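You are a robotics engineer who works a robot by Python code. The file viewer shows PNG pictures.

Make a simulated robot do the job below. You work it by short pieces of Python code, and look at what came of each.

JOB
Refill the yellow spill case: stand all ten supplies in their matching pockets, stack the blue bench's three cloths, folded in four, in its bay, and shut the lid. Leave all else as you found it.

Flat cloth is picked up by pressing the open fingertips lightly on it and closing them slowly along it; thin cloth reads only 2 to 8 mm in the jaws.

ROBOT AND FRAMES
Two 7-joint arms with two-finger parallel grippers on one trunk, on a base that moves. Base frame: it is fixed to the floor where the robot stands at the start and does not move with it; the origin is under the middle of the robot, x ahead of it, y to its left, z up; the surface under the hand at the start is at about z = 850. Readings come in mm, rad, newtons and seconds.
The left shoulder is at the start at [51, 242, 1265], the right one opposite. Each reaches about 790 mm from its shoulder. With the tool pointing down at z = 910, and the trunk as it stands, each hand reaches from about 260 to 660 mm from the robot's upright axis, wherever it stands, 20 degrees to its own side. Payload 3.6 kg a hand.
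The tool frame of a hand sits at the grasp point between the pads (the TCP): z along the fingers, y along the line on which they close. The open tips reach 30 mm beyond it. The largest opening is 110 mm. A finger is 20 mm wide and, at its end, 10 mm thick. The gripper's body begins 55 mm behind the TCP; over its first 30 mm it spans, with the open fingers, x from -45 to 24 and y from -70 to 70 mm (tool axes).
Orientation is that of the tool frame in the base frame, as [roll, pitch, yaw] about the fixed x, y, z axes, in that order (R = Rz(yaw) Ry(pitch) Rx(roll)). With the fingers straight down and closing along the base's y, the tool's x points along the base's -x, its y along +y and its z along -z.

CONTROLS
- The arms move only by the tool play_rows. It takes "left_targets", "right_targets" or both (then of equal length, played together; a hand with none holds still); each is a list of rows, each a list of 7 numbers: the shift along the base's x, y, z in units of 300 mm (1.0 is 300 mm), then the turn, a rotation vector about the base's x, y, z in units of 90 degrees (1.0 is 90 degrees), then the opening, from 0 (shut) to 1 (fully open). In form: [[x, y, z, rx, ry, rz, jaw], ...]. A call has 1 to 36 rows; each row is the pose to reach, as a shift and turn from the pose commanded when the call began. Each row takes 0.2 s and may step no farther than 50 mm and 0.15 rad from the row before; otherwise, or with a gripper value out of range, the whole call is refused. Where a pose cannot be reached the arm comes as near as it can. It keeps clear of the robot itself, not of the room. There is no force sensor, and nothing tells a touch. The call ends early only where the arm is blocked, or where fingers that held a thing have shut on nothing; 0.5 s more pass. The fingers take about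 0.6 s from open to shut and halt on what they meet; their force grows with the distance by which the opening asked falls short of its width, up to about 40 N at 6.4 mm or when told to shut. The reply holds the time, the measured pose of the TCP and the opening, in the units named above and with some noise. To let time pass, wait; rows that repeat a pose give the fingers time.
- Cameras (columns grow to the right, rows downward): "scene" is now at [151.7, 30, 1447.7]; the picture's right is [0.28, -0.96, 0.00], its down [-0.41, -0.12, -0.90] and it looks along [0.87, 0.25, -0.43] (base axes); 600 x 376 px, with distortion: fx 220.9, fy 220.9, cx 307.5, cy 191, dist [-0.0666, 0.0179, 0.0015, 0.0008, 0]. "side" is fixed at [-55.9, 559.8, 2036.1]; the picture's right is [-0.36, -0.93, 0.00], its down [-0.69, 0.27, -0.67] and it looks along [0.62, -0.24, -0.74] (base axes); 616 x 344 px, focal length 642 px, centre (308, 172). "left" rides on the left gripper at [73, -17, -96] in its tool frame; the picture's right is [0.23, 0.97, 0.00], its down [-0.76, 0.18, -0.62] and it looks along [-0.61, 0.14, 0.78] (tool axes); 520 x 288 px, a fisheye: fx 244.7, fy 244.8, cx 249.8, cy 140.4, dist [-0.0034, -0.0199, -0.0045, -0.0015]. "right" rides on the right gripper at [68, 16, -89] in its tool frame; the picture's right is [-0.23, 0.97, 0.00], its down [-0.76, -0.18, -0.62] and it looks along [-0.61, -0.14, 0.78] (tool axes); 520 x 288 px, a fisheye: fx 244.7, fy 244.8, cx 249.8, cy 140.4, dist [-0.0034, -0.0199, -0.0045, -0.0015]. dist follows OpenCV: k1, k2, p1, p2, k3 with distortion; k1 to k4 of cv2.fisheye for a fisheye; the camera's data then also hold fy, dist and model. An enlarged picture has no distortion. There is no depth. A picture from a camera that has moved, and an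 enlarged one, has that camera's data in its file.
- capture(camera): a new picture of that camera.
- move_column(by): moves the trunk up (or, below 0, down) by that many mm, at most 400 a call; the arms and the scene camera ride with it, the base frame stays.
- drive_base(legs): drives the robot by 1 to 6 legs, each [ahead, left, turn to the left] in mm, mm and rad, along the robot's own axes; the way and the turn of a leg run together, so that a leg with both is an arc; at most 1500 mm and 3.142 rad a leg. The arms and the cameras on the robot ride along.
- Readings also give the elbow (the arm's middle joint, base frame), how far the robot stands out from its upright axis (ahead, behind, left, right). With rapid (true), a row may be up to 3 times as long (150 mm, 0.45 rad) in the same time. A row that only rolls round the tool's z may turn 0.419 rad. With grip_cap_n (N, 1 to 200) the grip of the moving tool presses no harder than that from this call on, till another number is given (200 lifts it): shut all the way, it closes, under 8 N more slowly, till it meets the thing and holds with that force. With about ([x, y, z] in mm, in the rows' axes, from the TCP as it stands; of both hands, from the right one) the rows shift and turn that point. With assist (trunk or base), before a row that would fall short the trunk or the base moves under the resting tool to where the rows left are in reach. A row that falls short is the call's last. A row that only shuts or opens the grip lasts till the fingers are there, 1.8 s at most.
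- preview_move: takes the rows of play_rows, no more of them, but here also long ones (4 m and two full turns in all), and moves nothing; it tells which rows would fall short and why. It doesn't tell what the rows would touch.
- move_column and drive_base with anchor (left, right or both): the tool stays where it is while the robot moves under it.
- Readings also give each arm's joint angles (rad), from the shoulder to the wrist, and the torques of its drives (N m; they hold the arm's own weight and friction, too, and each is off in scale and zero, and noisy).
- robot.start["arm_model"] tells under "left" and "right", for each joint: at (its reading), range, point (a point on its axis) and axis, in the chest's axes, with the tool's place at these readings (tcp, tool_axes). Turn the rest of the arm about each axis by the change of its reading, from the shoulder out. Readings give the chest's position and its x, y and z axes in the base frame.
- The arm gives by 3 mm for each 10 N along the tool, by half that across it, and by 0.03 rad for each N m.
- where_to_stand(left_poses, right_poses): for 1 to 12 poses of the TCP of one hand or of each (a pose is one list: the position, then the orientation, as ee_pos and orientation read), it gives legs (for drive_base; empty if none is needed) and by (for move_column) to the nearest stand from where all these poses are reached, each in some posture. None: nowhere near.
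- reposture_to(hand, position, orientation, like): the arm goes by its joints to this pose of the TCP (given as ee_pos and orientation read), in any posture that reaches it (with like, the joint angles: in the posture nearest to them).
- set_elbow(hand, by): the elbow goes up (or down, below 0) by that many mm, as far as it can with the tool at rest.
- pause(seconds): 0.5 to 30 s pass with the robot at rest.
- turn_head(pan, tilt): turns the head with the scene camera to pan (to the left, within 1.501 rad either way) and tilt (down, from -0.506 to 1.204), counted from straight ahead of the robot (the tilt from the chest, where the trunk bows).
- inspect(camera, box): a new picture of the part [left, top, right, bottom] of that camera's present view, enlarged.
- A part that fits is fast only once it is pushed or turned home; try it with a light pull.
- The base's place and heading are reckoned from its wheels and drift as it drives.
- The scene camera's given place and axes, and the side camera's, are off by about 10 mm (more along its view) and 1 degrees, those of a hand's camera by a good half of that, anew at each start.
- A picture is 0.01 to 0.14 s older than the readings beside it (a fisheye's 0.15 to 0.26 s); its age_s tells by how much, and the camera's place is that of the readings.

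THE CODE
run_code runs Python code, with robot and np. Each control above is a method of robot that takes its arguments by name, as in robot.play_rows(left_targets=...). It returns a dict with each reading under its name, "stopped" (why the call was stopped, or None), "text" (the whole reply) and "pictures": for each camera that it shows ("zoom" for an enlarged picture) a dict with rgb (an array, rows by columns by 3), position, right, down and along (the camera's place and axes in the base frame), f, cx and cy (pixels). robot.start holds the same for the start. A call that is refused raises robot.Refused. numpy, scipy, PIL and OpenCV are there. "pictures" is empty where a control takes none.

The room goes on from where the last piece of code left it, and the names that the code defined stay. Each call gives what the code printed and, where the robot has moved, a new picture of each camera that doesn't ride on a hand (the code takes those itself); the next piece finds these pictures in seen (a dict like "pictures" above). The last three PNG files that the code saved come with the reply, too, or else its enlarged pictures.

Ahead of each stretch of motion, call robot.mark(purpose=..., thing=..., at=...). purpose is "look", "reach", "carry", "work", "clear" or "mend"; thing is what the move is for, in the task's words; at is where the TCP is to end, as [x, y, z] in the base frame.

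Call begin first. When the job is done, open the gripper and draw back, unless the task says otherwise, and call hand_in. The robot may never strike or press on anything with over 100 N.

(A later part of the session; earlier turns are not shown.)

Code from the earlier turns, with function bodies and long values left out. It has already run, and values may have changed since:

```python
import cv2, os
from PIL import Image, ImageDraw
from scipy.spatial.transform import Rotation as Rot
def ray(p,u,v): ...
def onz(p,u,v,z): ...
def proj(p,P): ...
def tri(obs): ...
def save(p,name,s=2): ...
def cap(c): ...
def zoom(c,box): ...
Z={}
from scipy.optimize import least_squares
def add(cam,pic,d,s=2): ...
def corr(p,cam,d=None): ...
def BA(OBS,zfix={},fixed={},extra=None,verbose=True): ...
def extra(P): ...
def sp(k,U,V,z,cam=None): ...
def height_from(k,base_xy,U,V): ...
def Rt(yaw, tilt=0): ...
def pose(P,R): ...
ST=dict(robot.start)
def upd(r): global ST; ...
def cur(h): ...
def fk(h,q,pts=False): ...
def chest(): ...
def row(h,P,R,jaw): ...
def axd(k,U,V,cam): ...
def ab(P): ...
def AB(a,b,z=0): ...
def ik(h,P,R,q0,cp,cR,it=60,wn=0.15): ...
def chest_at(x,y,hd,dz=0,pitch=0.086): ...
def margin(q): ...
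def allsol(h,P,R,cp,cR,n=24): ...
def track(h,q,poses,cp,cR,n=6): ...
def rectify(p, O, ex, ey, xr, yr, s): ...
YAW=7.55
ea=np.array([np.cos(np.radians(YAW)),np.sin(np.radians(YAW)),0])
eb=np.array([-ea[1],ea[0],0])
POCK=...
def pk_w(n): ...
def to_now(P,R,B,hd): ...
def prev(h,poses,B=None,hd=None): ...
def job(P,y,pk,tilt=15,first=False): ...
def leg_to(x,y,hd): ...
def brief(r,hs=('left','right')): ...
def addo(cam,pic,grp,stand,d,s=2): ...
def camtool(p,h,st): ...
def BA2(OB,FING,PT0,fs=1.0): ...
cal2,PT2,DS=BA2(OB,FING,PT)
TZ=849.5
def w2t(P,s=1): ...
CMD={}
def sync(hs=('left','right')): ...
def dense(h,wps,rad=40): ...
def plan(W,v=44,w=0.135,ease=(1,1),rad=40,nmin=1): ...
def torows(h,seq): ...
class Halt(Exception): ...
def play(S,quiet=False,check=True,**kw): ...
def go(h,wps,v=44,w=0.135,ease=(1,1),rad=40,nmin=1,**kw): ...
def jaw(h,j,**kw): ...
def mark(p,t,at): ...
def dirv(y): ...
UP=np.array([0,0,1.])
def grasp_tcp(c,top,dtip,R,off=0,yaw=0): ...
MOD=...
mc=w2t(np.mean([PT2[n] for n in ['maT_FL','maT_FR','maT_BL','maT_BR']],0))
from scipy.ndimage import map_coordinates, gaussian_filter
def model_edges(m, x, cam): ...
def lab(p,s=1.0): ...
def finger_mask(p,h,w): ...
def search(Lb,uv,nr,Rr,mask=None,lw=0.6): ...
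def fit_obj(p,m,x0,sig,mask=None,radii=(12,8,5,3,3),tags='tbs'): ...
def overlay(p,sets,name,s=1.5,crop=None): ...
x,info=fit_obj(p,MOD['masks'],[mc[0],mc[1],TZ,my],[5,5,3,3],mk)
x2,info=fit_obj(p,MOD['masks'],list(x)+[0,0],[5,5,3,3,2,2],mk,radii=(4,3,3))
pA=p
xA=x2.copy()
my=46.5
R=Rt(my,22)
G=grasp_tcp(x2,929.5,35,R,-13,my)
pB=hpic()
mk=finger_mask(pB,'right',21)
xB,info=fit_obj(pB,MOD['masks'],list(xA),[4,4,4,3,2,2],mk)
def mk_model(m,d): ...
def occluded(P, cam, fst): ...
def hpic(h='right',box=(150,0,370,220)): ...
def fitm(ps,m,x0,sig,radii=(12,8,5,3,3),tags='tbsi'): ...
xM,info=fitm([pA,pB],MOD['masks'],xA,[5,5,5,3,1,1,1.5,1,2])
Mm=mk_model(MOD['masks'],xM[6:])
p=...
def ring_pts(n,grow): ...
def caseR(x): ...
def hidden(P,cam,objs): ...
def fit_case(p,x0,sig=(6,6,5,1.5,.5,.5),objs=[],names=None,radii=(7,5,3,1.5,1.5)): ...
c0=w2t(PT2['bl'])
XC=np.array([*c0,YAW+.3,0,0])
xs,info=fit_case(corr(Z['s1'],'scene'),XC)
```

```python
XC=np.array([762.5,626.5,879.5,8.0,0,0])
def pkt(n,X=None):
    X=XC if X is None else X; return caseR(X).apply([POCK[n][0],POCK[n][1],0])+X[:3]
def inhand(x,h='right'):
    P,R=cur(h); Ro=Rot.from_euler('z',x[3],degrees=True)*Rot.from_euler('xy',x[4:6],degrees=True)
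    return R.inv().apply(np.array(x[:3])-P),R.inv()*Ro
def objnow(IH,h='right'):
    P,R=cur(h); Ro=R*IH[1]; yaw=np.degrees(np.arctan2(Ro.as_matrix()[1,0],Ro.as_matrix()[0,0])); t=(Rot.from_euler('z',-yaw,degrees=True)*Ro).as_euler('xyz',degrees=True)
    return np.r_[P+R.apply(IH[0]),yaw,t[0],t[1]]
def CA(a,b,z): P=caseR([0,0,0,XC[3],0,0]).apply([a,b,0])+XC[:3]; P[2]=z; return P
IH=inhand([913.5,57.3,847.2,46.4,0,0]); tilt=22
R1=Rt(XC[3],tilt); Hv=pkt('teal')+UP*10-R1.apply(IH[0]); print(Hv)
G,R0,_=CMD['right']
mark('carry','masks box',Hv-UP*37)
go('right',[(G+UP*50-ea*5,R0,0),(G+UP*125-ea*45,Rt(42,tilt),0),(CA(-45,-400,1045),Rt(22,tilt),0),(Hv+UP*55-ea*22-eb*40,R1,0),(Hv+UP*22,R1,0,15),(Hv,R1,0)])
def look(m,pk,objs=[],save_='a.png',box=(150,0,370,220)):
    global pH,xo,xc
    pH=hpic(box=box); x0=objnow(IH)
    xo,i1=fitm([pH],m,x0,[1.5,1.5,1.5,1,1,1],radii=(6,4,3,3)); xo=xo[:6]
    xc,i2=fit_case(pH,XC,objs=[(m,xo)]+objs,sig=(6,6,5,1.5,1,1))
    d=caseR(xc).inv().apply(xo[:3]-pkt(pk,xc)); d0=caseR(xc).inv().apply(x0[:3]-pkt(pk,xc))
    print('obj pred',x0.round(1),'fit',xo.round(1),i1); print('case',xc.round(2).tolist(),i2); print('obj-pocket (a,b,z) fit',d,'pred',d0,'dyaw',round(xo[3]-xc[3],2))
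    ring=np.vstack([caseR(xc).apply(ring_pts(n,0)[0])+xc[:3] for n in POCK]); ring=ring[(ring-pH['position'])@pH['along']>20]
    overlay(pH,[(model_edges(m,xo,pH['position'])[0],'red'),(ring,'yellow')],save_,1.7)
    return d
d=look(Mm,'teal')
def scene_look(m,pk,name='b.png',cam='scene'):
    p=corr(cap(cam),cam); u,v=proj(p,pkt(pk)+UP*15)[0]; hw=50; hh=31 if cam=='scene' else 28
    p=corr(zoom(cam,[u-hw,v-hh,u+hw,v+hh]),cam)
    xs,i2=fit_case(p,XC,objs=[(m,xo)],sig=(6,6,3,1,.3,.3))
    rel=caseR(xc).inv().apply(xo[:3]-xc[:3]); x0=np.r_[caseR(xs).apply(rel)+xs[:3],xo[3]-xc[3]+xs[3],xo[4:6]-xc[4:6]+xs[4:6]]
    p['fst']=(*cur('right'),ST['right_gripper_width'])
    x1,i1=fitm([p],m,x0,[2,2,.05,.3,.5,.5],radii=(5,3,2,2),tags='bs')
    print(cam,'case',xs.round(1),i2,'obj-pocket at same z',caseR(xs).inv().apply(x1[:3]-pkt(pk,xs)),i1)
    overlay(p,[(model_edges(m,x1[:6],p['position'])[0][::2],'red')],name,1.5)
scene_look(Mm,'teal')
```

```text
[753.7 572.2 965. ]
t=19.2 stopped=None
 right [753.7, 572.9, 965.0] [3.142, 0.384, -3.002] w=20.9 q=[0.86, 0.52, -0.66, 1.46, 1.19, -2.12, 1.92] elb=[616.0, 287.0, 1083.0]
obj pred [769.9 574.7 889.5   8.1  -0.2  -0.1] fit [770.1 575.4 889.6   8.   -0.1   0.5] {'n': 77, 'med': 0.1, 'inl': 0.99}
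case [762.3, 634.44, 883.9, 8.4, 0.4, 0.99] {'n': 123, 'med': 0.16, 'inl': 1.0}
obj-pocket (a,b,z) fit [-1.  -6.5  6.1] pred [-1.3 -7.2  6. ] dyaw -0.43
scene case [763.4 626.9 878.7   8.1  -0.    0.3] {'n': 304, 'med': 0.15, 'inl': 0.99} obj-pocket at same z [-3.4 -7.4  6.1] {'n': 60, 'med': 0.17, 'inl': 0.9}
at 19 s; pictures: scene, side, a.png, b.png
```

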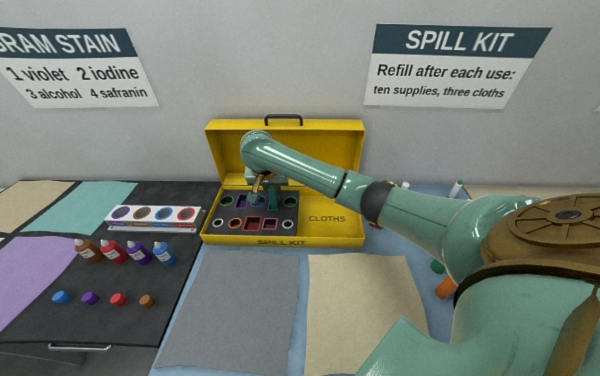

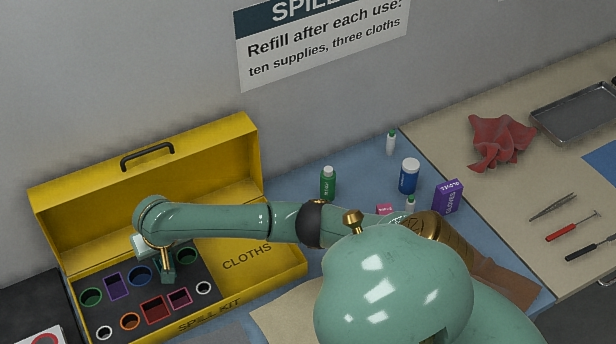

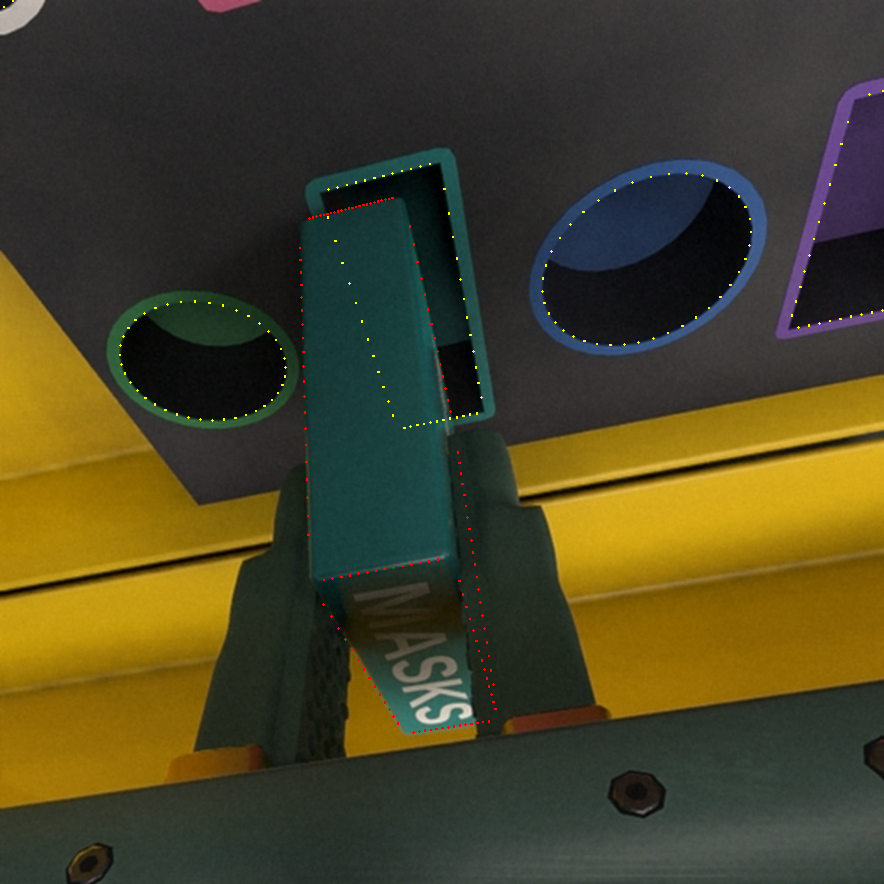

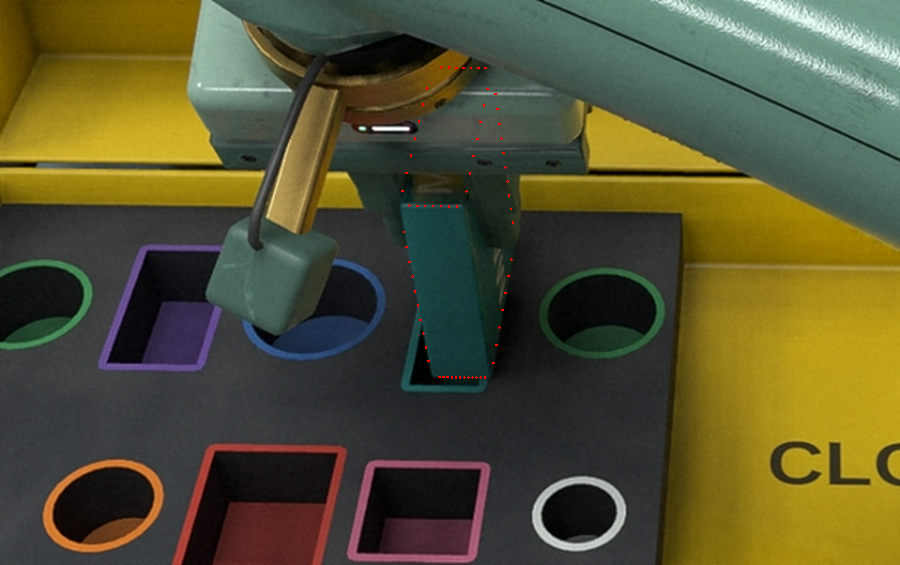

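```python
p=corr(cap('scene'),'scene'); E=pkt('teal')-ea*37; u,v=proj(p,E)[0]
ps=corr(zoom('scene',[u-50,v-40,u+50,v+22]),'scene'); xs,_=fit_case(ps,XC,objs=[(Mm,xo)],sig=(6,6,3,1,.3,.3))
def rect_pk(p,x,n,s=10,xr=(-45,-15),yr=(-30,25),dz=0):
    R=caseR(x).as_matrix(); return rectify(p,pkt(n,x)+R[:,2]*dz,R[:,0],R[:,1],xr,yr,s)
A=rect_pk(pH,xc,'teal'); Bq=rect_pk(ps,xs,'teal')
save(np.vstack([A,Bq]),'a.png',1.5)
for p_,x_ in((pH,xc),(ps,xs)):
    v=caseR(x_).inv().apply(p_['position']-pkt('teal',x_)); print(v,(-37-v[0])/v[2],(0-v[1])/v[2])
```

```text
[-132.3   13.1  145.3] 0.6558032480125566 -0.0903797349131924
[-502.4 -123.8  517.2] 0.8997979975442404 0.23945483242616625
at 19 s; pictures: a.png
```

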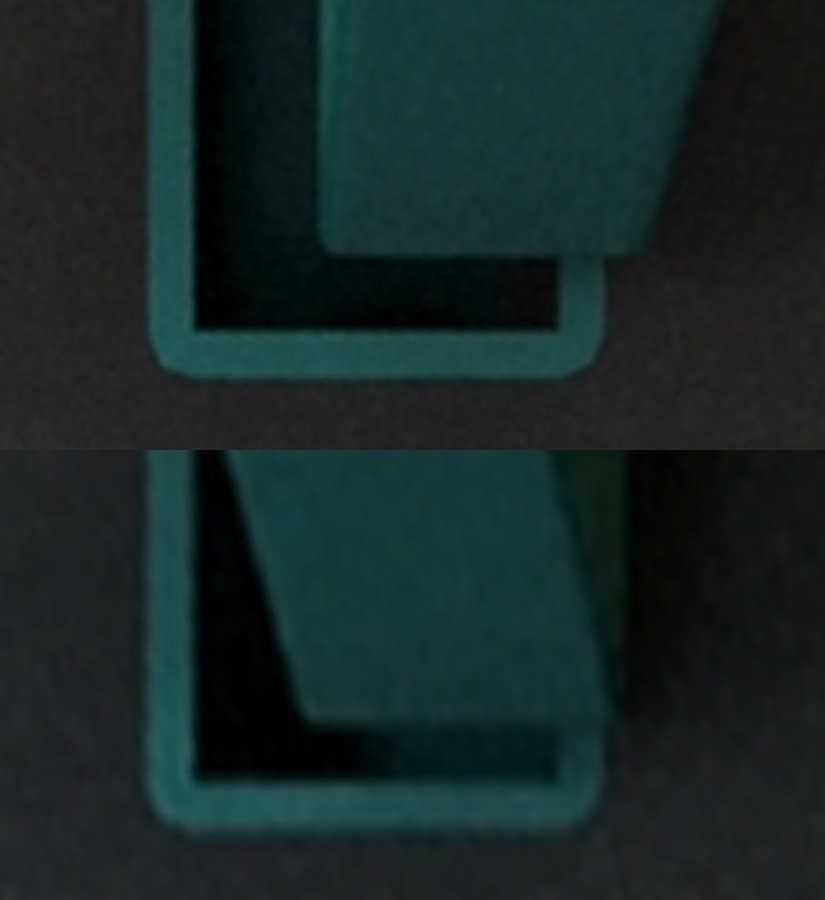

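```python
print(pH['age_s'])
d=look(Mm,'teal'); print(ST['clock'],cur('right')[0],pH['age_s'])
A=rect_pk(pH,xc,'teal'); save(np.vstack([A,Bq]),'a.png',1.)
```

```text
0.22
obj pred [769.9 574.7 889.5   8.1  -0.2  -0.1] fit [770.1 575.4 889.6   8.   -0.1   0.5] {'n': 77, 'med': 0.12, 'inl': 0.99}
case [762.36, 634.46, 883.86, 8.39, 0.39, 0.97] {'n': 124, 'med': 0.17, 'inl': 1.0}
obj-pocket (a,b,z) fit [-1.  -6.5  6.1] pred [-1.4 -7.2  6.1] dyaw -0.43
19.2 [753.7 572.9 965. ] 0.22
at 19 s; pictures: a.png
```

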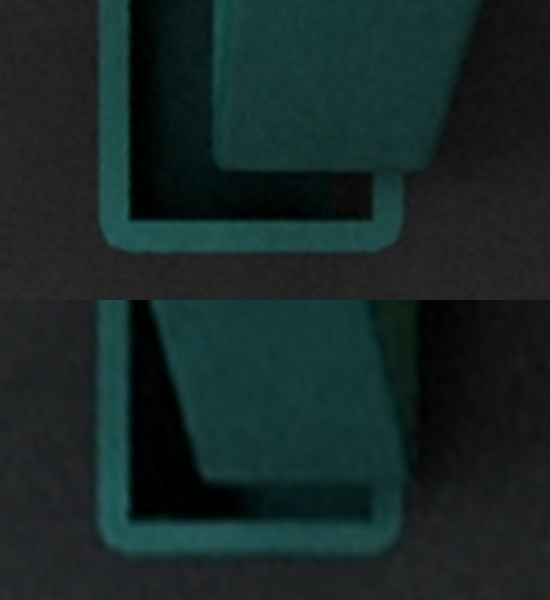

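```python
def nudge(dv,dyaw=0,h='right',n=2,**kw):
    P,R,j=CMD[h]; D=dv[0]*ea+dv[1]*eb+dv[2]*UP; R2=Rot.from_euler('z',dyaw,degrees=True)*R
    fr=[.9,1] if n==2 else list(np.linspace(0,1,n)[1:]*.97)+[1]
    return play({h:[(P+D*f,Rot.from_euler('z',dyaw*f,degrees=True)*R,j) for f in fr]},check=False,quiet=True,**kw)
nudge((1.5,7,0),0.3)
d=look(Mm,'teal'); scene_look(Mm,'teal')
```

```text
obj pred [770.5 581.  889.2   8.1  -0.2  -0.1] fit [770.8 581.5 889.4   8.   -0.2   0.5] {'n': 78, 'med': 0.08, 'inl': 0.96}
case [762.85, 634.67, 885.71, 8.46, 0.03, 0.73] {'n': 124, 'med': 0.19, 'inl': 1.0}
obj-pocket (a,b,z) fit [ 0.  -0.7  3.8] pred [-0.4 -1.2  3.5] dyaw -0.51
scene case [763.4 626.9 878.7   8.1  -0.    0.3] {'n': 302, 'med': 0.14, 'inl': 1.0} obj-pocket at same z [-0.3 -1.   3.8] {'n': 61, 'med': 0.15, 'inl': 0.95}
at 20 s; pictures: scene, side, a.png, b.png
```

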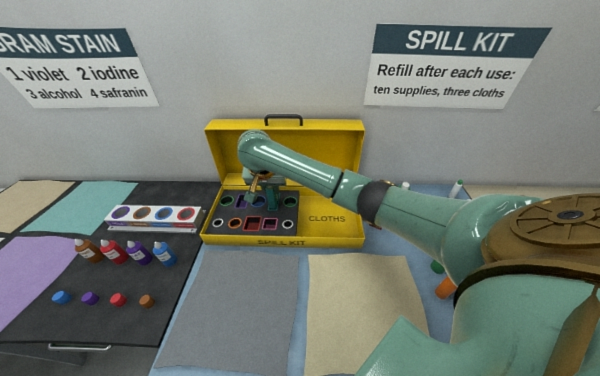

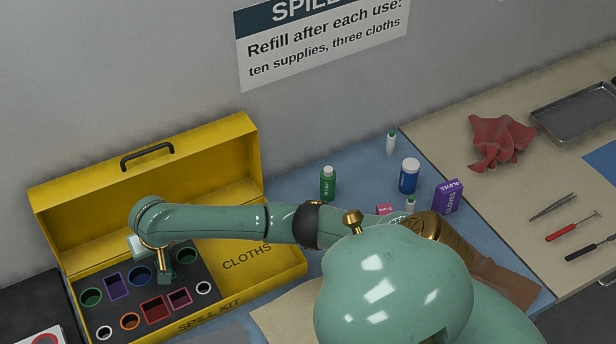

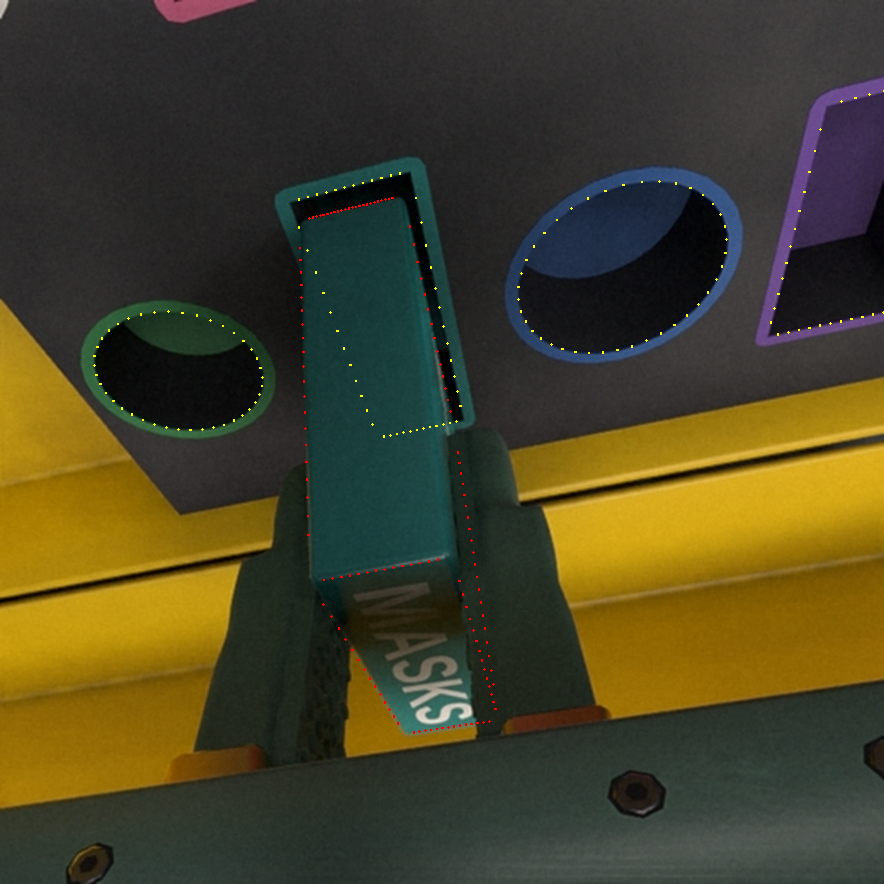

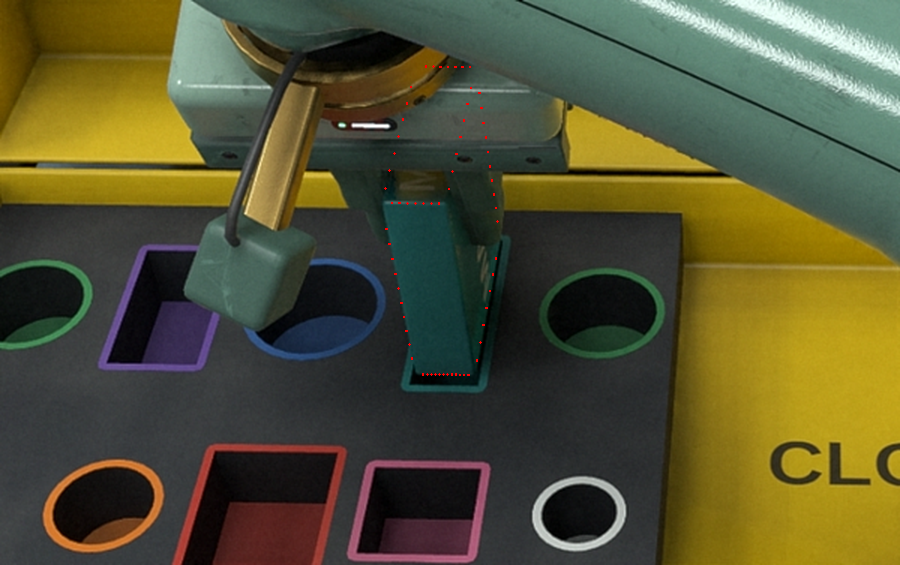

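```python
XC=np.array([762.85,634.7,885.7,8.4,0,0]); XS=np.array([763.4,626.9,878.7,8.1,0,0.3])
def insert(d,dyaw=0,depth=27.0,h='right'):
    P,R,j=CMD[h]; D=-d[0]*ea-d[1]*eb; R2=Rot.from_euler('z',dyaw,degrees=True)*R; tot=d[2]+depth
    zs=[min(1.0,d[2]*.3),d[2]+2,d[2]+10,d[2]+19,tot-2,tot]
    return play({h:[(P+D-UP*z,R2,j) for z in zs]},check=False,quiet=True)
def verify(m,pk):
    global pH,xo
    pH=hpic(); x0=objnow(IH)
    xo,i1=fitm([pH],m,x0,[2,2,3,1,2,2],radii=(10,6,4,3),tags='sti'); xo=xo[:6]
    print('cmd',CMD['right'][0],'meas',cur('right')[0],'slip',caseR(XC).inv().apply(xo[:3]-x0[:3]),(xo[3:]-x0[3:]).round(1),i1,'rel',caseR(XC).inv().apply(xo[:3]-pkt(pk)))
    overlay(pH,[(model_edges(m,x0,pH['position'])[0],'red')],'a.png',1.2)
IH=inhand(xo)
insert([-0.15,-0.85,3.8],0.35); verify(Mm,'teal')
```

```text
cmd [754.3 580.2 934.2] meas [753.3 580.6 935.9] slip [-0.1  0.1 -0.3] [0.2 0.3 0.2] {'n': 35, 'med': 0.08, 'inl': 0.97} rel [ -1.1   1.1 -25.4]
at 21 s; pictures: scene, side, a.png
```

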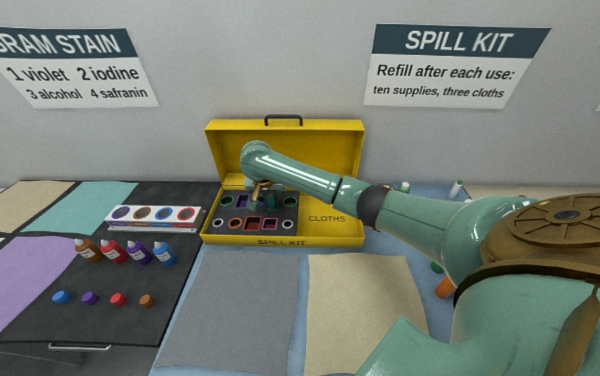

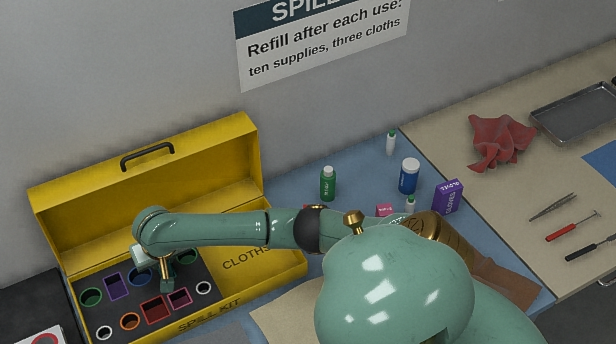

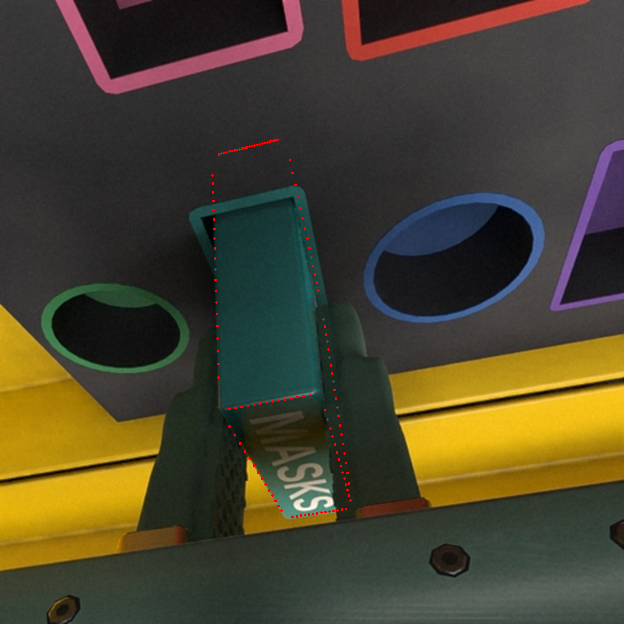

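```python
Pq,Rq=np.array([902.3,42.2,975.7]),Rot.from_euler('xyz',[3.138,0.382,-2.334])
for uv in [(603,496),(660,490),(672,510),(694,577),(730,577),(760,660),(825,810)]:
    o,dd=ray(pA,uv[0]/2,uv[1]/2); o=Rq.inv().apply(o-Pq); dd=Rq.inv().apply(dd); print((o+dd*(10-o[0])/dd[0]-[0,23,0]).round(1),end=' ')
print()
def settle(S,f=.9):
    for h in S:
        s=S[h]; a=s[-2] if len(s)>1 else CMD[h]; b=s[-1]
        S[h]=s[:-1]+[(a[0]+(b[0]-a[0])*f,b[1],b[2]),b]
    return S
def gos(h,wps,v=44,w=.135,rad=40,ease=(1,1),**kw): return play(settle(plan({h:wps},v,w,ease,rad)),**kw)
def release(wd,thing):
    P,R,_=CMD['right']; mark('clear',thing,P+UP*60); jaw('right',wd/110,quiet=True)
def exit_wps(j,back=25,up=70):
    P,R,j0=CMD['right']; return [(P+UP*40-ea*4,R,j0,15),(P+UP*up-ea*back-eb*25,R,j)]
OFF=np.array([1.5,5,0])
class O: pass
def reach(name,m,c,yaw,tilt,dtip,op,via,off=0,hz=None):
    global ob
    ob=O(); ob.name,ob.m,ob.yaw,ob.tilt,ob.dtip,ob.op,ob.off=name,m,yaw,tilt,dtip,op,off
    ob.H=m[3] if m[0]=='box' else m[1][-1][2]
    R=Rt(yaw,tilt); G=grasp_tcp(c,848+ob.H,dtip,R,off,yaw); hz=hz or dtip+20
    mark('reach',name,G)
    gos('right',via+[(G+UP*(hz+30),R,op/110,25),(G+UP*hz,R,op/110)])
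    ob.pA=hpic(); isb=m[0]=='box'
    x,i=fitm([ob.pA],m,[c[0],c[1],848,yaw],[6,6,2,4 if isb else 1e-3,.3,.3],radii=(22,14,8,5,3,3)); ob.x=x[:6]
    print(name,'expected',c[:2],'fit',ob.x.round(1),i)
    overlay(ob.pA,[(model_edges(m,ob.x,ob.pA['position'])[0],'red')],'a.png',1.3)
def grab(wd,cap_n=20):
    global IH
    isb=ob.m[0]=='box'
    if isb: ob.yaw=ob.x[3]
    R=Rt(ob.yaw,ob.tilt); G=grasp_tcp(ob.x,ob.x[2]+ob.H,ob.dtip,R,ob.off,ob.yaw); mark('reach',ob.name,G)
    go('right',[(G+UP*(ob.dtip+4),R,wd/110,5),(G,R,wd/110)],v=25,quiet=True)
    jaw('right',0,grip_cap_n=cap_n)
    ob.pB=hpic(); x0=ob.x.copy(); x0[3]=ob.yaw
    x,i=fitm([ob.pA,ob.pB],ob.m,x0,[3,3,3,2 if isb else 1e-3,.5,.5,.5 if isb else .2,.3,1.2],radii=(8,5,3,3)); ob.m2=mk_model(ob.m,x[6:]); print('two-view',x.round(1),i)
    x,i=fitm([ob.pB],ob.m2,x[:6],[1.5,1.5,1,1 if isb else 1e-3,1,1],radii=(5,3,3)); ob.xB=x[:6]; print('held',ob.xB.round(1),i)
    IH=inhand(ob.xB)
    overlay(ob.pB,[(model_edges(ob.m2,ob.xB,ob.pB['position'])[0],'red')],'b.png',1.3)
PLACED=[(Mm,np.r_[pkt('teal')-UP*25.3,XC[3]])]
release(33,'masks box')
c=w2t(PT2['grT'])+OFF
reach('granules jar',MOD['gran'],c,-10,15,23,62,exit_wps(.4)+[(CA(-70,-380,1040),Rt(0,15),.56)])
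```

```text
[10.   0.6 30.1] [10.   9.2 28.4] [10.   9.9 21.4] [10.   9.7  2.5] [10. 14.  1.] [ 10.   13.6 -17.1] [ 10.   14.  -41.1] 
t=26.1 stopped=None
 right [796.7, -19.4, 984.3] [3.138, 0.264, 2.969] w=61.2 q=[-0.32, 0.64, 1.26, 1.68, 1.47, -2.29, 0.97] elb=[486.0, 12.0, 1048.0]
granules jar expected [801.4 -20.7] fit [799.6 -19.7 843.5 -10.    0.1   0.1] {'n': 100, 'med': 0.32, 'inl': 0.88}
at 26 s; pictures: scene, side, a.png
```

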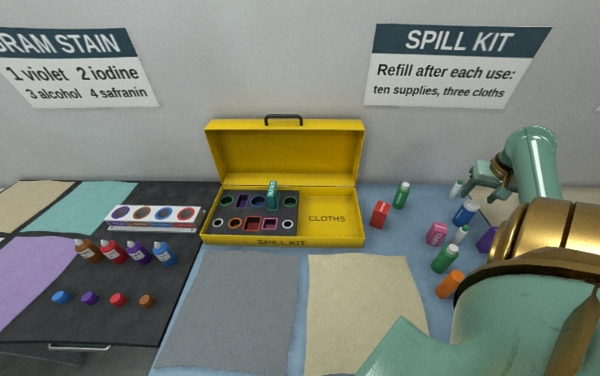

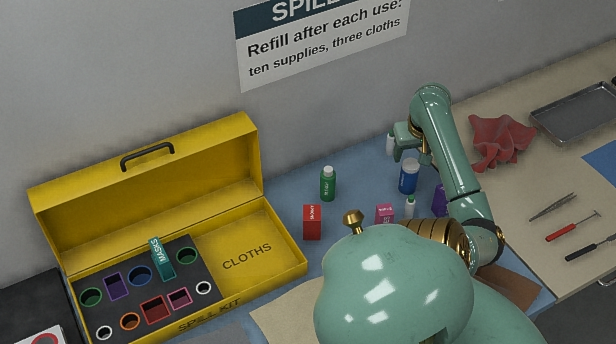

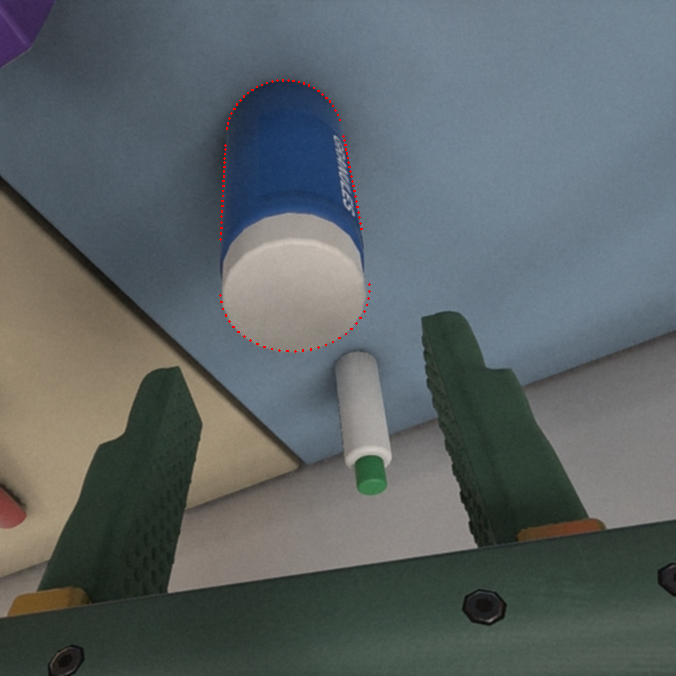

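```python
ob.dtip=26; ob.m=('cyl',[(21.2,0,73),(20.1,74,87)])
grab(56)
def carry(pk,via=None,lift=125,h0=6,yawp=None,back=22):
    global R1
    R1=Rt(XC[3] if yawp is None else yawp,ob.tilt)
    # undo any lean of the thing in the hand
    Ro=R1*IH[1]; zo=Ro.apply(UP); fix=Rot.from_rotvec(np.cross(zo,UP)); 
    if fix.magnitude()>np.radians(1.2): R1=fix*R1; print('lean fixed',np.degrees(fix.magnitude()))
    Hv=pkt(pk)+UP*h0-R1.apply(IH[0]); G,R0,_=CMD['right']; yp=XC[3] if yawp is None else yawp
    mark('carry',ob.name,Hv-UP*(25+h0))
    zc=G[2]+lift
    via=via or [(CA(-50,-390,zc),Rt((ob.yaw+2*yp)/3,ob.tilt),0)]
    top=Hv.copy(); top[2]=max(Hv[2]+75,zc-15)
    gos('right',[(G+UP*lift*.5,R0,0),(G+UP*lift-ea*15+eb*25,R0,0)]+via+[(top-ea*back-eb*15,R1,0,30),(Hv+UP*25,R1,0,12),(Hv,R1,0)])
def look2(pk):
    global XC
    d=look(ob.m2,pk,objs=PLACED); 
    p=corr(cap('scene'),'scene'); u,v=proj(p,pkt(pk,XS)+UP*15)[0]
    p=corr(zoom('scene',[u-50,v-31,u+50,v+31]),'scene')
    rel=caseR(XC).inv().apply(xo[:3]-xc[:3]); x0=np.r_[caseR(XS).apply(rel)+XS[:3],xo[3]-xc[3]+XS[3],0,0]
    x1,i1=fitm([p],ob.m2,x0,[2,2,.05,.3 if ob.m2[0]=='box' else 1e-3,.5,.5],radii=(5,3,2,2),tags='bs')
    d2=caseR(XS).inv().apply(x1[:3]-pkt(pk,XS)); print('scene: obj-pocket at same z',d2,i1)
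    overlay(p,[(model_edges(ob.m2,x1[:6],p['position'])[0][::2],'red')],'b.png',1.1)
    return d,d2
carry('blue'); d,d2=look2('blue')
```

```text
t=28.6 stopped=None
 right [795.4, -19.1, 933.6] [3.138, 0.264, 2.969] w=41.8 q=[-0.29, 0.57, 1.21, 1.62, 1.29, -2.1, 0.81] elb=[473.0, 25.0, 1031.0]
two-view [799.8 -19.2 847.8 -10.    0.4  -0.   -0.1  -0.4   0.1] {'n': 191, 'med': 0.99, 'inl': 0.51}
held [800.3 -18.9 847.3 -10.    0.5   0.6] {'n': 93, 'med': 0.36, 'inl': 0.91}
t=34.5 stopped=None
 right [758.5, 633.0, 977.8] [3.14, 0.262, -2.998] w=41.8 q=[1.1, 0.37, -0.76, 1.08, 1.26, -2.03, 1.81] elb=[614.0, 354.0, 1126.0]
obj pred [763.  634.5 891.4   8.1   0.4   0.7] fit [762.8 634.6 891.8   8.1   0.3   0.7] {'n': 92, 'med': 0.16, 'inl': 0.91}
case [761.87, 632.85, 885.69, 8.46, 0.08, 0.82] {'n': 105, 'med': 0.25, 'inl': 1.0}
obj-pocket (a,b,z) fit [1.1 1.6 6.1] pred [1.2 1.5 5.8] dyaw -0.38
scene: obj-pocket at same z [-1.8 -0.9  6.1] {'n': 64, 'med': 0.18, 'inl': 0.88}
at 34 s; pictures: scene, side, a.png, b.png
```

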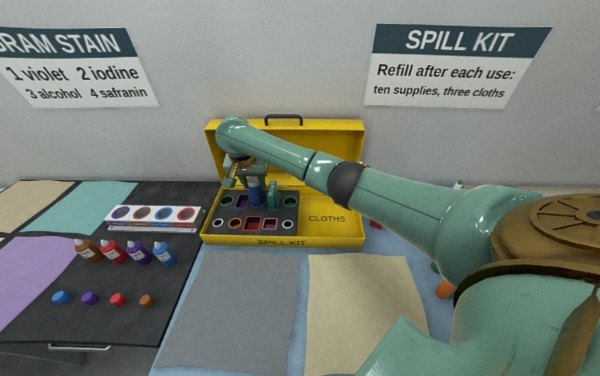

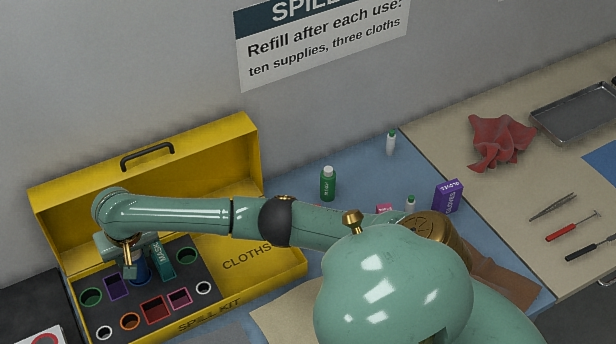

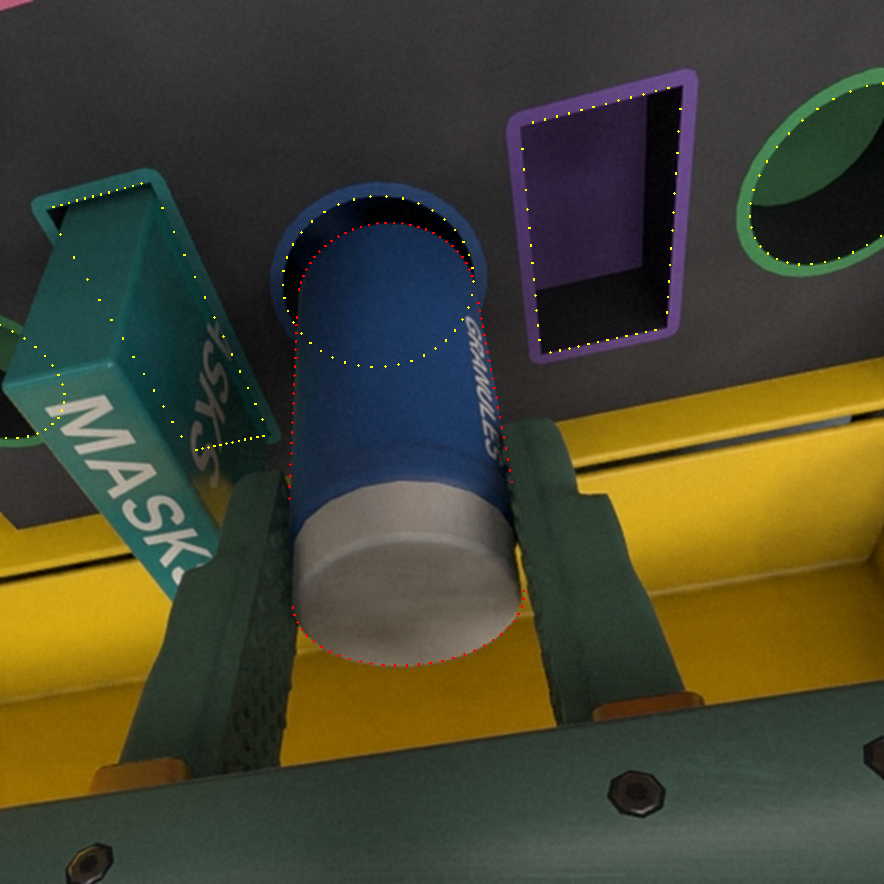

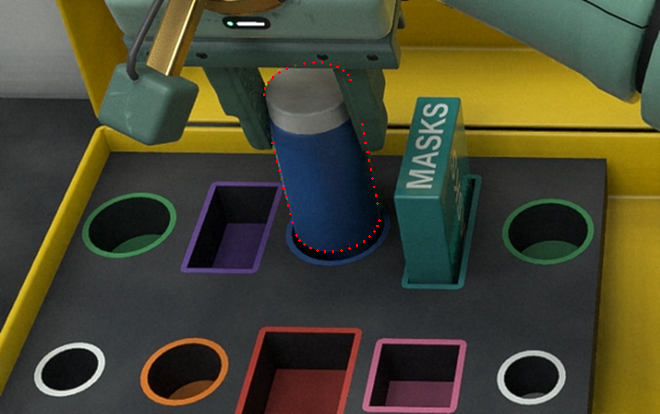

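```python
upd(robot.pause(seconds=0.5)); print(cur('right')[0])
d,d2=look2('blue')
```

```text
[758.6 632.9 977.7]
obj pred [763.1 634.4 891.3   8.1   0.4   0.7] fit [762.9 634.5 891.8   8.1   0.3   0.7] {'n': 92, 'med': 0.17, 'inl': 0.93}
case [762.49, 633.54, 886.55, 8.46, 0.01, 0.89] {'n': 103, 'med': 0.21, 'inl': 1.0}
obj-pocket (a,b,z) fit [0.5 0.9 5.2] pred [0.6 0.8 4.8] dyaw -0.37
scene: obj-pocket at same z [-1.  -0.8  5.2] {'n': 63, 'med': 0.21, 'inl': 0.89}
at 35 s; pictures: scene, side, a.png, b.png
```

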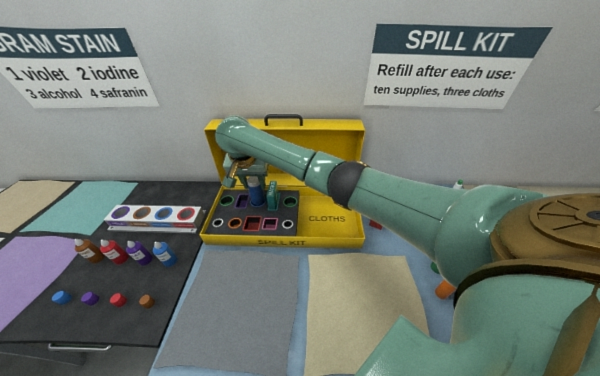

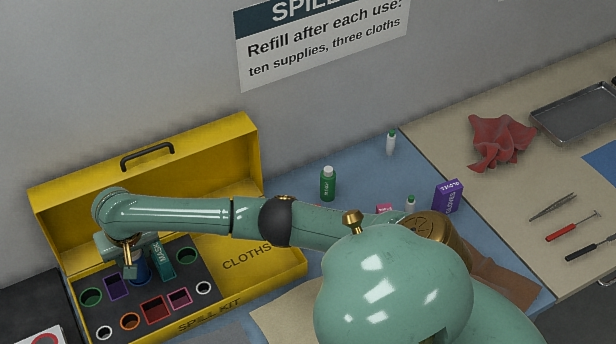

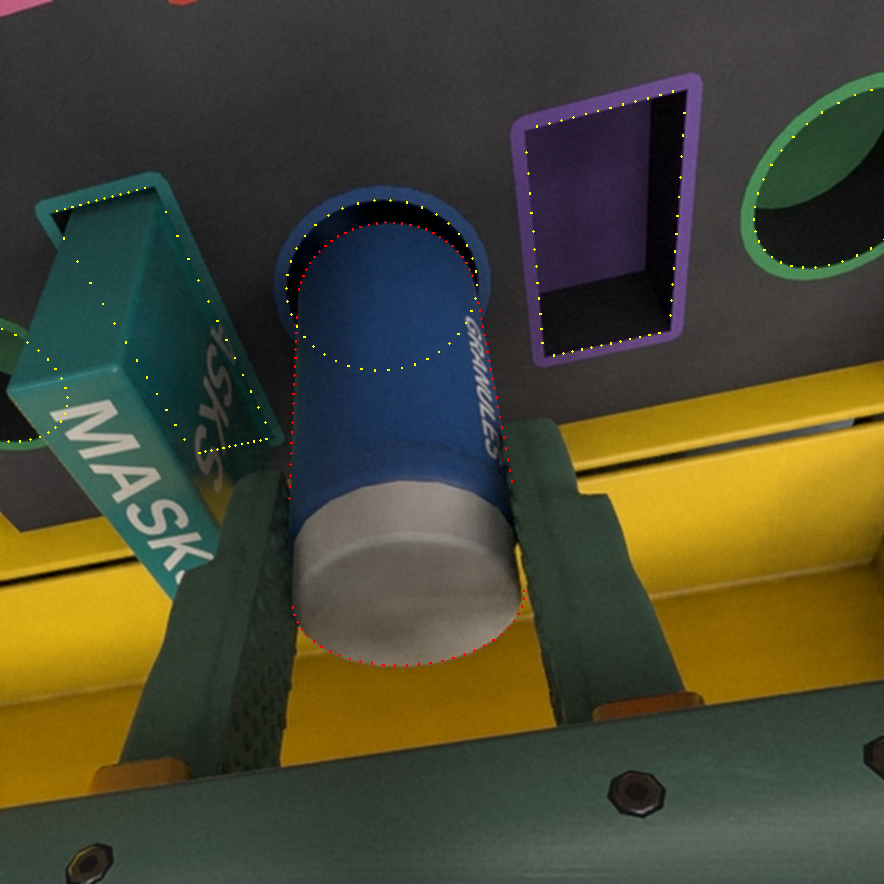

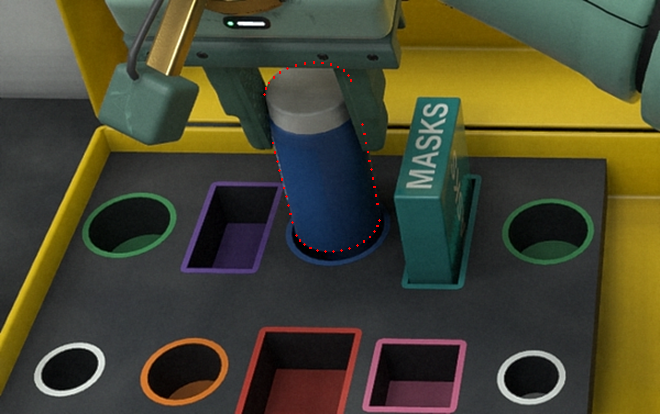

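```python
def look2(pk,show=True):
    d=look(ob.m2,pk,objs=PLACED); 
    p=corr(cap('scene'),'scene'); u,v=proj(p,pkt(pk,XS)+UP*15)[0]
    p=corr(zoom('scene',[u-50,v-31,u+50,v+31]),'scene')
    toS=lambda x,X:np.r_[caseR(XS).apply(caseR([0,0,0,X[3],0,0]).inv().apply(x[:3]-X[:3]))+XS[:3],x[3]-X[3]+XS[3],0,0]
    xs,i2=fit_case(p,XS,objs=[(ob.m2,toS(xo,xc))]+[(m,toS(x,XC)) for m,x in PLACED],sig=(3,3,.5,.3,.05,.05),radii=(3,1.5,1.5))
    x0=np.r_[caseR(xs).apply(d)+pkt(pk,xs),xo[3]-xc[3]+xs[3],0,0]
    x1,i1=fitm([p],ob.m2,x0,[2,2,.05,.3 if ob.m2[0]=='box' else 1e-3,.7,.7],radii=(5,3,2,2),tags='bs')
    d2=caseR(xs).inv().apply(x1[:3]-pkt(pk,xs)); print('scene: case',xs[:4].round(1),i2['n'],'obj-pocket at same z',d2,i1)
    a=np.array(Image.open('a.png')); Image.fromarray(a[60:720,120:760]).save('a.png')
    if show: overlay(p,[(model_edges(ob.m2,x1[:6],p['position'])[0][::2],'red')],'b.png',1.1,crop=(150,40,450,300))
    return d,d2
d,d2=look2('blue')
```

```text
obj pred [763.1 634.4 891.3   8.1   0.4   0.7] fit [762.9 634.5 891.8   8.1   0.3   0.7] {'n': 92, 'med': 0.17, 'inl': 0.95}
case [762.47, 633.53, 886.58, 8.44, -0.0, 0.9] {'n': 103, 'med': 0.23, 'inl': 1.0}
obj-pocket (a,b,z) fit [0.5 0.9 5.2] pred [0.6 0.8 4.8] dyaw -0.36
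scene: case [763.4 627.  878.7   8.1] 339 obj-pocket at same z [-1.  -0.8  5.2] {'n': 63, 'med': 0.16, 'inl': 0.89}
at 35 s; pictures: a.png, b.png
```

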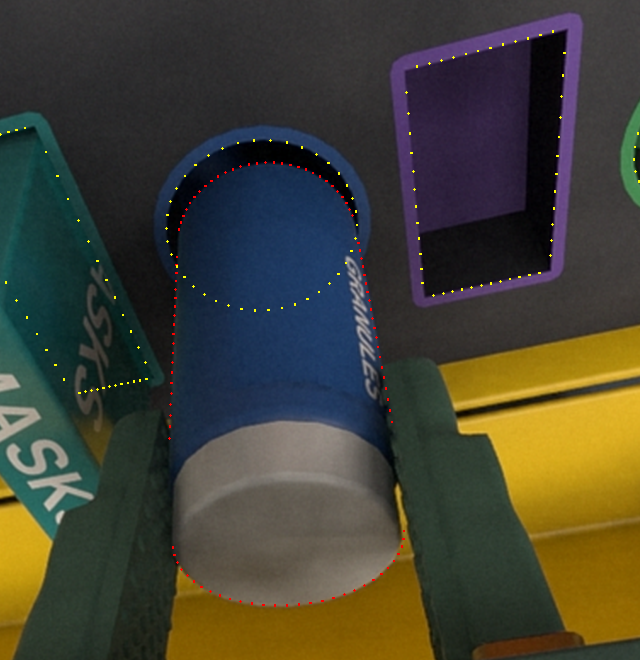

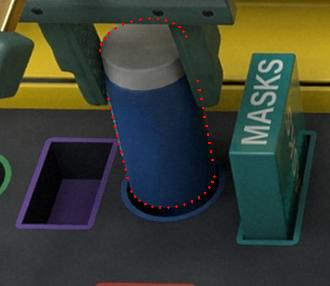

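```python
p=corr(cap('scene'),'scene'); u,v=proj(p,pkt('blue',XS))[0]
ps=corr(zoom('scene',[u-50,v-31,u+50,v+31]),'scene'); xs,_=fit_case(ps,XS,objs=[(ob.m2,np.r_[pkt('blue',XS)+UP*5,0])],sig=(3,3,.5,.3,.05,.05),radii=(3,1.5,1.5))
A=rect_pk(pH,xc,'blue',s=9,xr=(-30,25),yr=(-30,30)); Bq=rect_pk(ps,xs,'blue',s=9,xr=(-30,25),yr=(-30,30))
im=np.hstack([A,Bq]); im=(255*(im/255.)**.6).astype(np.uint8); save(im,'a.png',1)
for p_,x_ in((pH,xc),(ps,xs)):
    v=caseR(x_).inv().apply(p_['position']-pkt('blue',x_)); print(v,-v[0]/v[2],-v[1]/v[2])
print(ob.m2)
```

```text
[-110.    18.3  169. ] 0.6512284108668134 -0.10815892970404586
[-502.4 -176.5  517. ] 0.9716651754830946 0.3414168070536738
('cyl', [(np.float64(21.09343032677224), 0, 73), (np.float64(19.74926064504712), 74, np.float64(87.07213602108826))])
at 35 s; pictures: a.png
```

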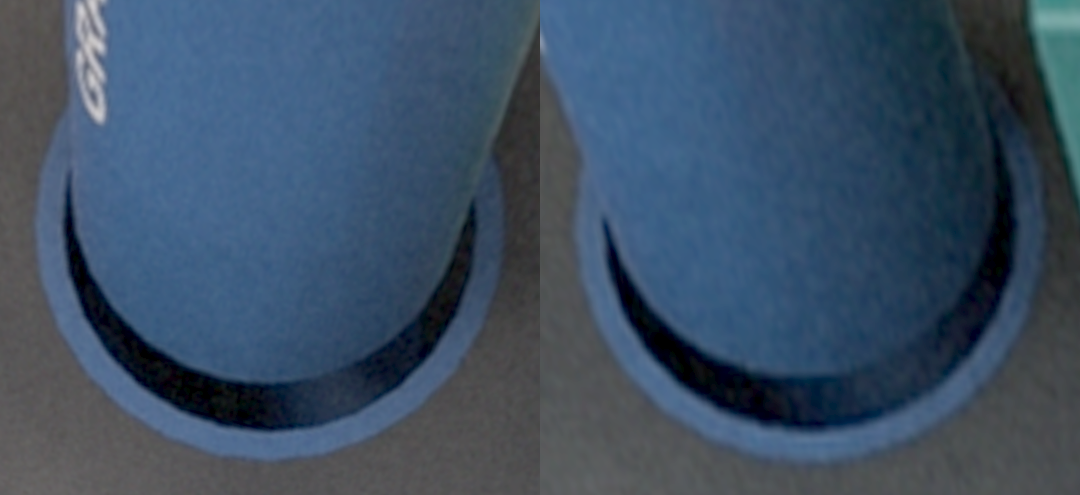

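```python
def to_pk(p,X,pk):
    R=caseR(X).inv(); o=pkt(pk,X); q=dict(p); q['position']=R.apply(p['position']-o)
    for k in('right','down','along'): q[k]=R.apply(p[k])
    if 'fst' in p: q['fst']=(R.apply(p['fst'][0]-o),R*p['fst'][1],p['fst'][2])
    return q
def look2(pk,pause=True):
    global ps,xs,xj
    if pause: upd(robot.pause(seconds=0.5))
    d=look(ob.m2,pk,objs=PLACED); isb=ob.m2[0]=='box'
    p=corr(cap('scene'),'scene'); u,v=proj(p,pkt(pk,XS)+UP*15)[0]
    ps=corr(zoom('scene',[u-50,v-31,u+50,v+31]),'scene')
    toS=lambda x,X:np.r_[caseR(XS).apply(caseR([0,0,0,X[3],0,0]).inv().apply(x[:3]-X[:3]))+XS[:3],x[3]-X[3]+XS[3],0,0]
    xs,i2=fit_case(ps,XS,objs=[(ob.m2,toS(xo,xc))]+[(m,toS(x,XC)) for m,x in PLACED],sig=(3,3,.5,.3,.05,.05),radii=(3,1.5,1.5))
    qh,qs=to_pk(pH,xc,pk),to_pk(ps,xs,pk)
    x0=np.r_[d,xo[3]-xc[3],xo[4:6]-xc[4:6]]
    xj,i1=fitm([qh,qs,qs,qs],ob.m2,x0,[3,3,3,1 if isb else 1e-3,1,1,.5 if isb else .4,.4,3],radii=(5,3,2,2),tags='bs'); print('joint',xj.round(1),i1,'scene ring pts',i2['n'])
    s=6; L=POCK[pk][2]/2
    A=rect_pk(pH,xc,pk,s=s,xr=(-L-8,-L+50),yr=(-32,32)); Bq=rect_pk(ps,xs,pk,s=s,xr=(-L-8,-L+50),yr=(-32,32))
    im=np.hstack([A,Bq]); save((255*(im/255.)**.6).astype(np.uint8),'b.png',1)
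    a=np.array(Image.open('a.png')); Image.fromarray(a[60:720,120:760]).resize((480,495)).save('a.png')
    return xj
xj=look2('blue',False)
```

```text
obj pred [763.1 634.4 891.3   8.1   0.4   0.7] fit [762.9 634.6 891.7   8.1   0.3   0.8] {'n': 92, 'med': 0.19, 'inl': 0.95}
case [762.5, 633.55, 886.51, 8.46, 0.03, 0.85] {'n': 103, 'med': 0.25, 'inl': 1.0}
obj-pocket (a,b,z) fit [0.5 0.9 5.2] pred [0.6 0.8 4.8] dyaw -0.37
joint [ 2.8  0.5  1.4 -0.4  0.3  0.   0.4  0.   0. ] {'n': 255, 'med': 0.17, 'inl': 0.86} scene ring pts 338
at 35 s; pictures: b.png, a.png
```

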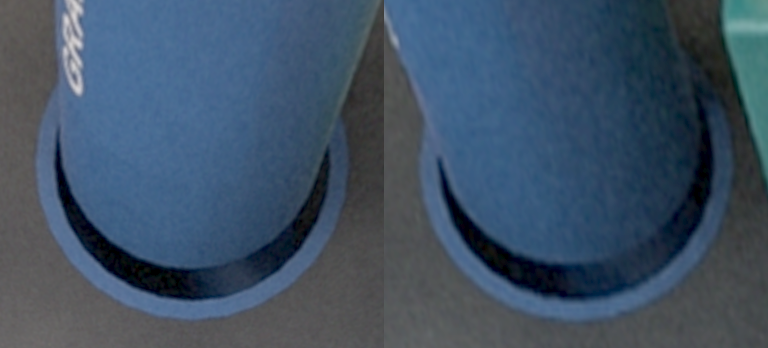

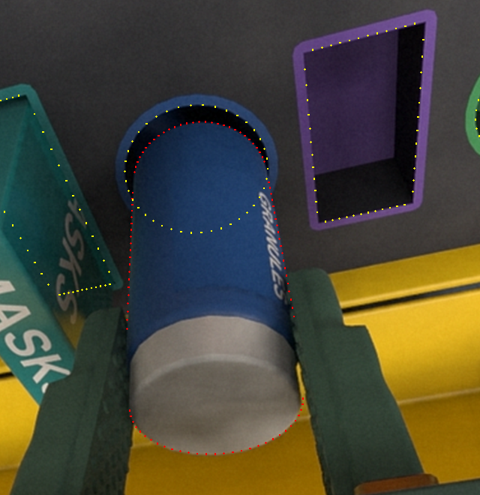

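```python
def insert(d,dyaw=0,depth=25.3,h='right'):
    P,R,j=CMD[h]; D=-d[0]*ea-d[1]*eb; R2=Rot.from_euler('z',dyaw,degrees=True)*R; tot=d[2]+depth
    zs=[max(0,d[2]-3),d[2]+1,d[2]+8,d[2]+17,tot-2,tot]
    return play({h:[(P+D-UP*z,R2,j) for z in zs]},check=False,quiet=True)
def verify(pk):
    global pH
    old=pH; pH=hpic(); x0=objnow(IH)
    # has the thing moved in the hand picture?
    x1,i1=fitm([pH],ob.m2,x0,[2,2,3,1 if ob.m2[0]=='box' else 1e-3,2,2],radii=(10,6,4,3),tags='sti')
    print('cmd-meas',caseR(XC).inv().apply(CMD['right'][0]-cur('right')[0]),'slip',caseR(XC).inv().apply(x1[:3]-x0[:3]),(x1[3:6]-x0[3:]).round(1),i1)
    overlay(pH,[(model_edges(ob.m2,x0,pH['position'])[0],'red')],'a.png',1.0,crop=(60,60,460,460))
IH=inhand(xo)
insert([2.4,0.5,1.4]); verify('blue')
```

```text
cmd-meas [ 0.5 -0.1 -0.1] slip [ 1.3 -1.3 -1.4] [ 0.  -0.4  1. ] {'n': 62, 'med': 0.26, 'inl': 0.84}
at 36 s; pictures: scene, side, a.png
```

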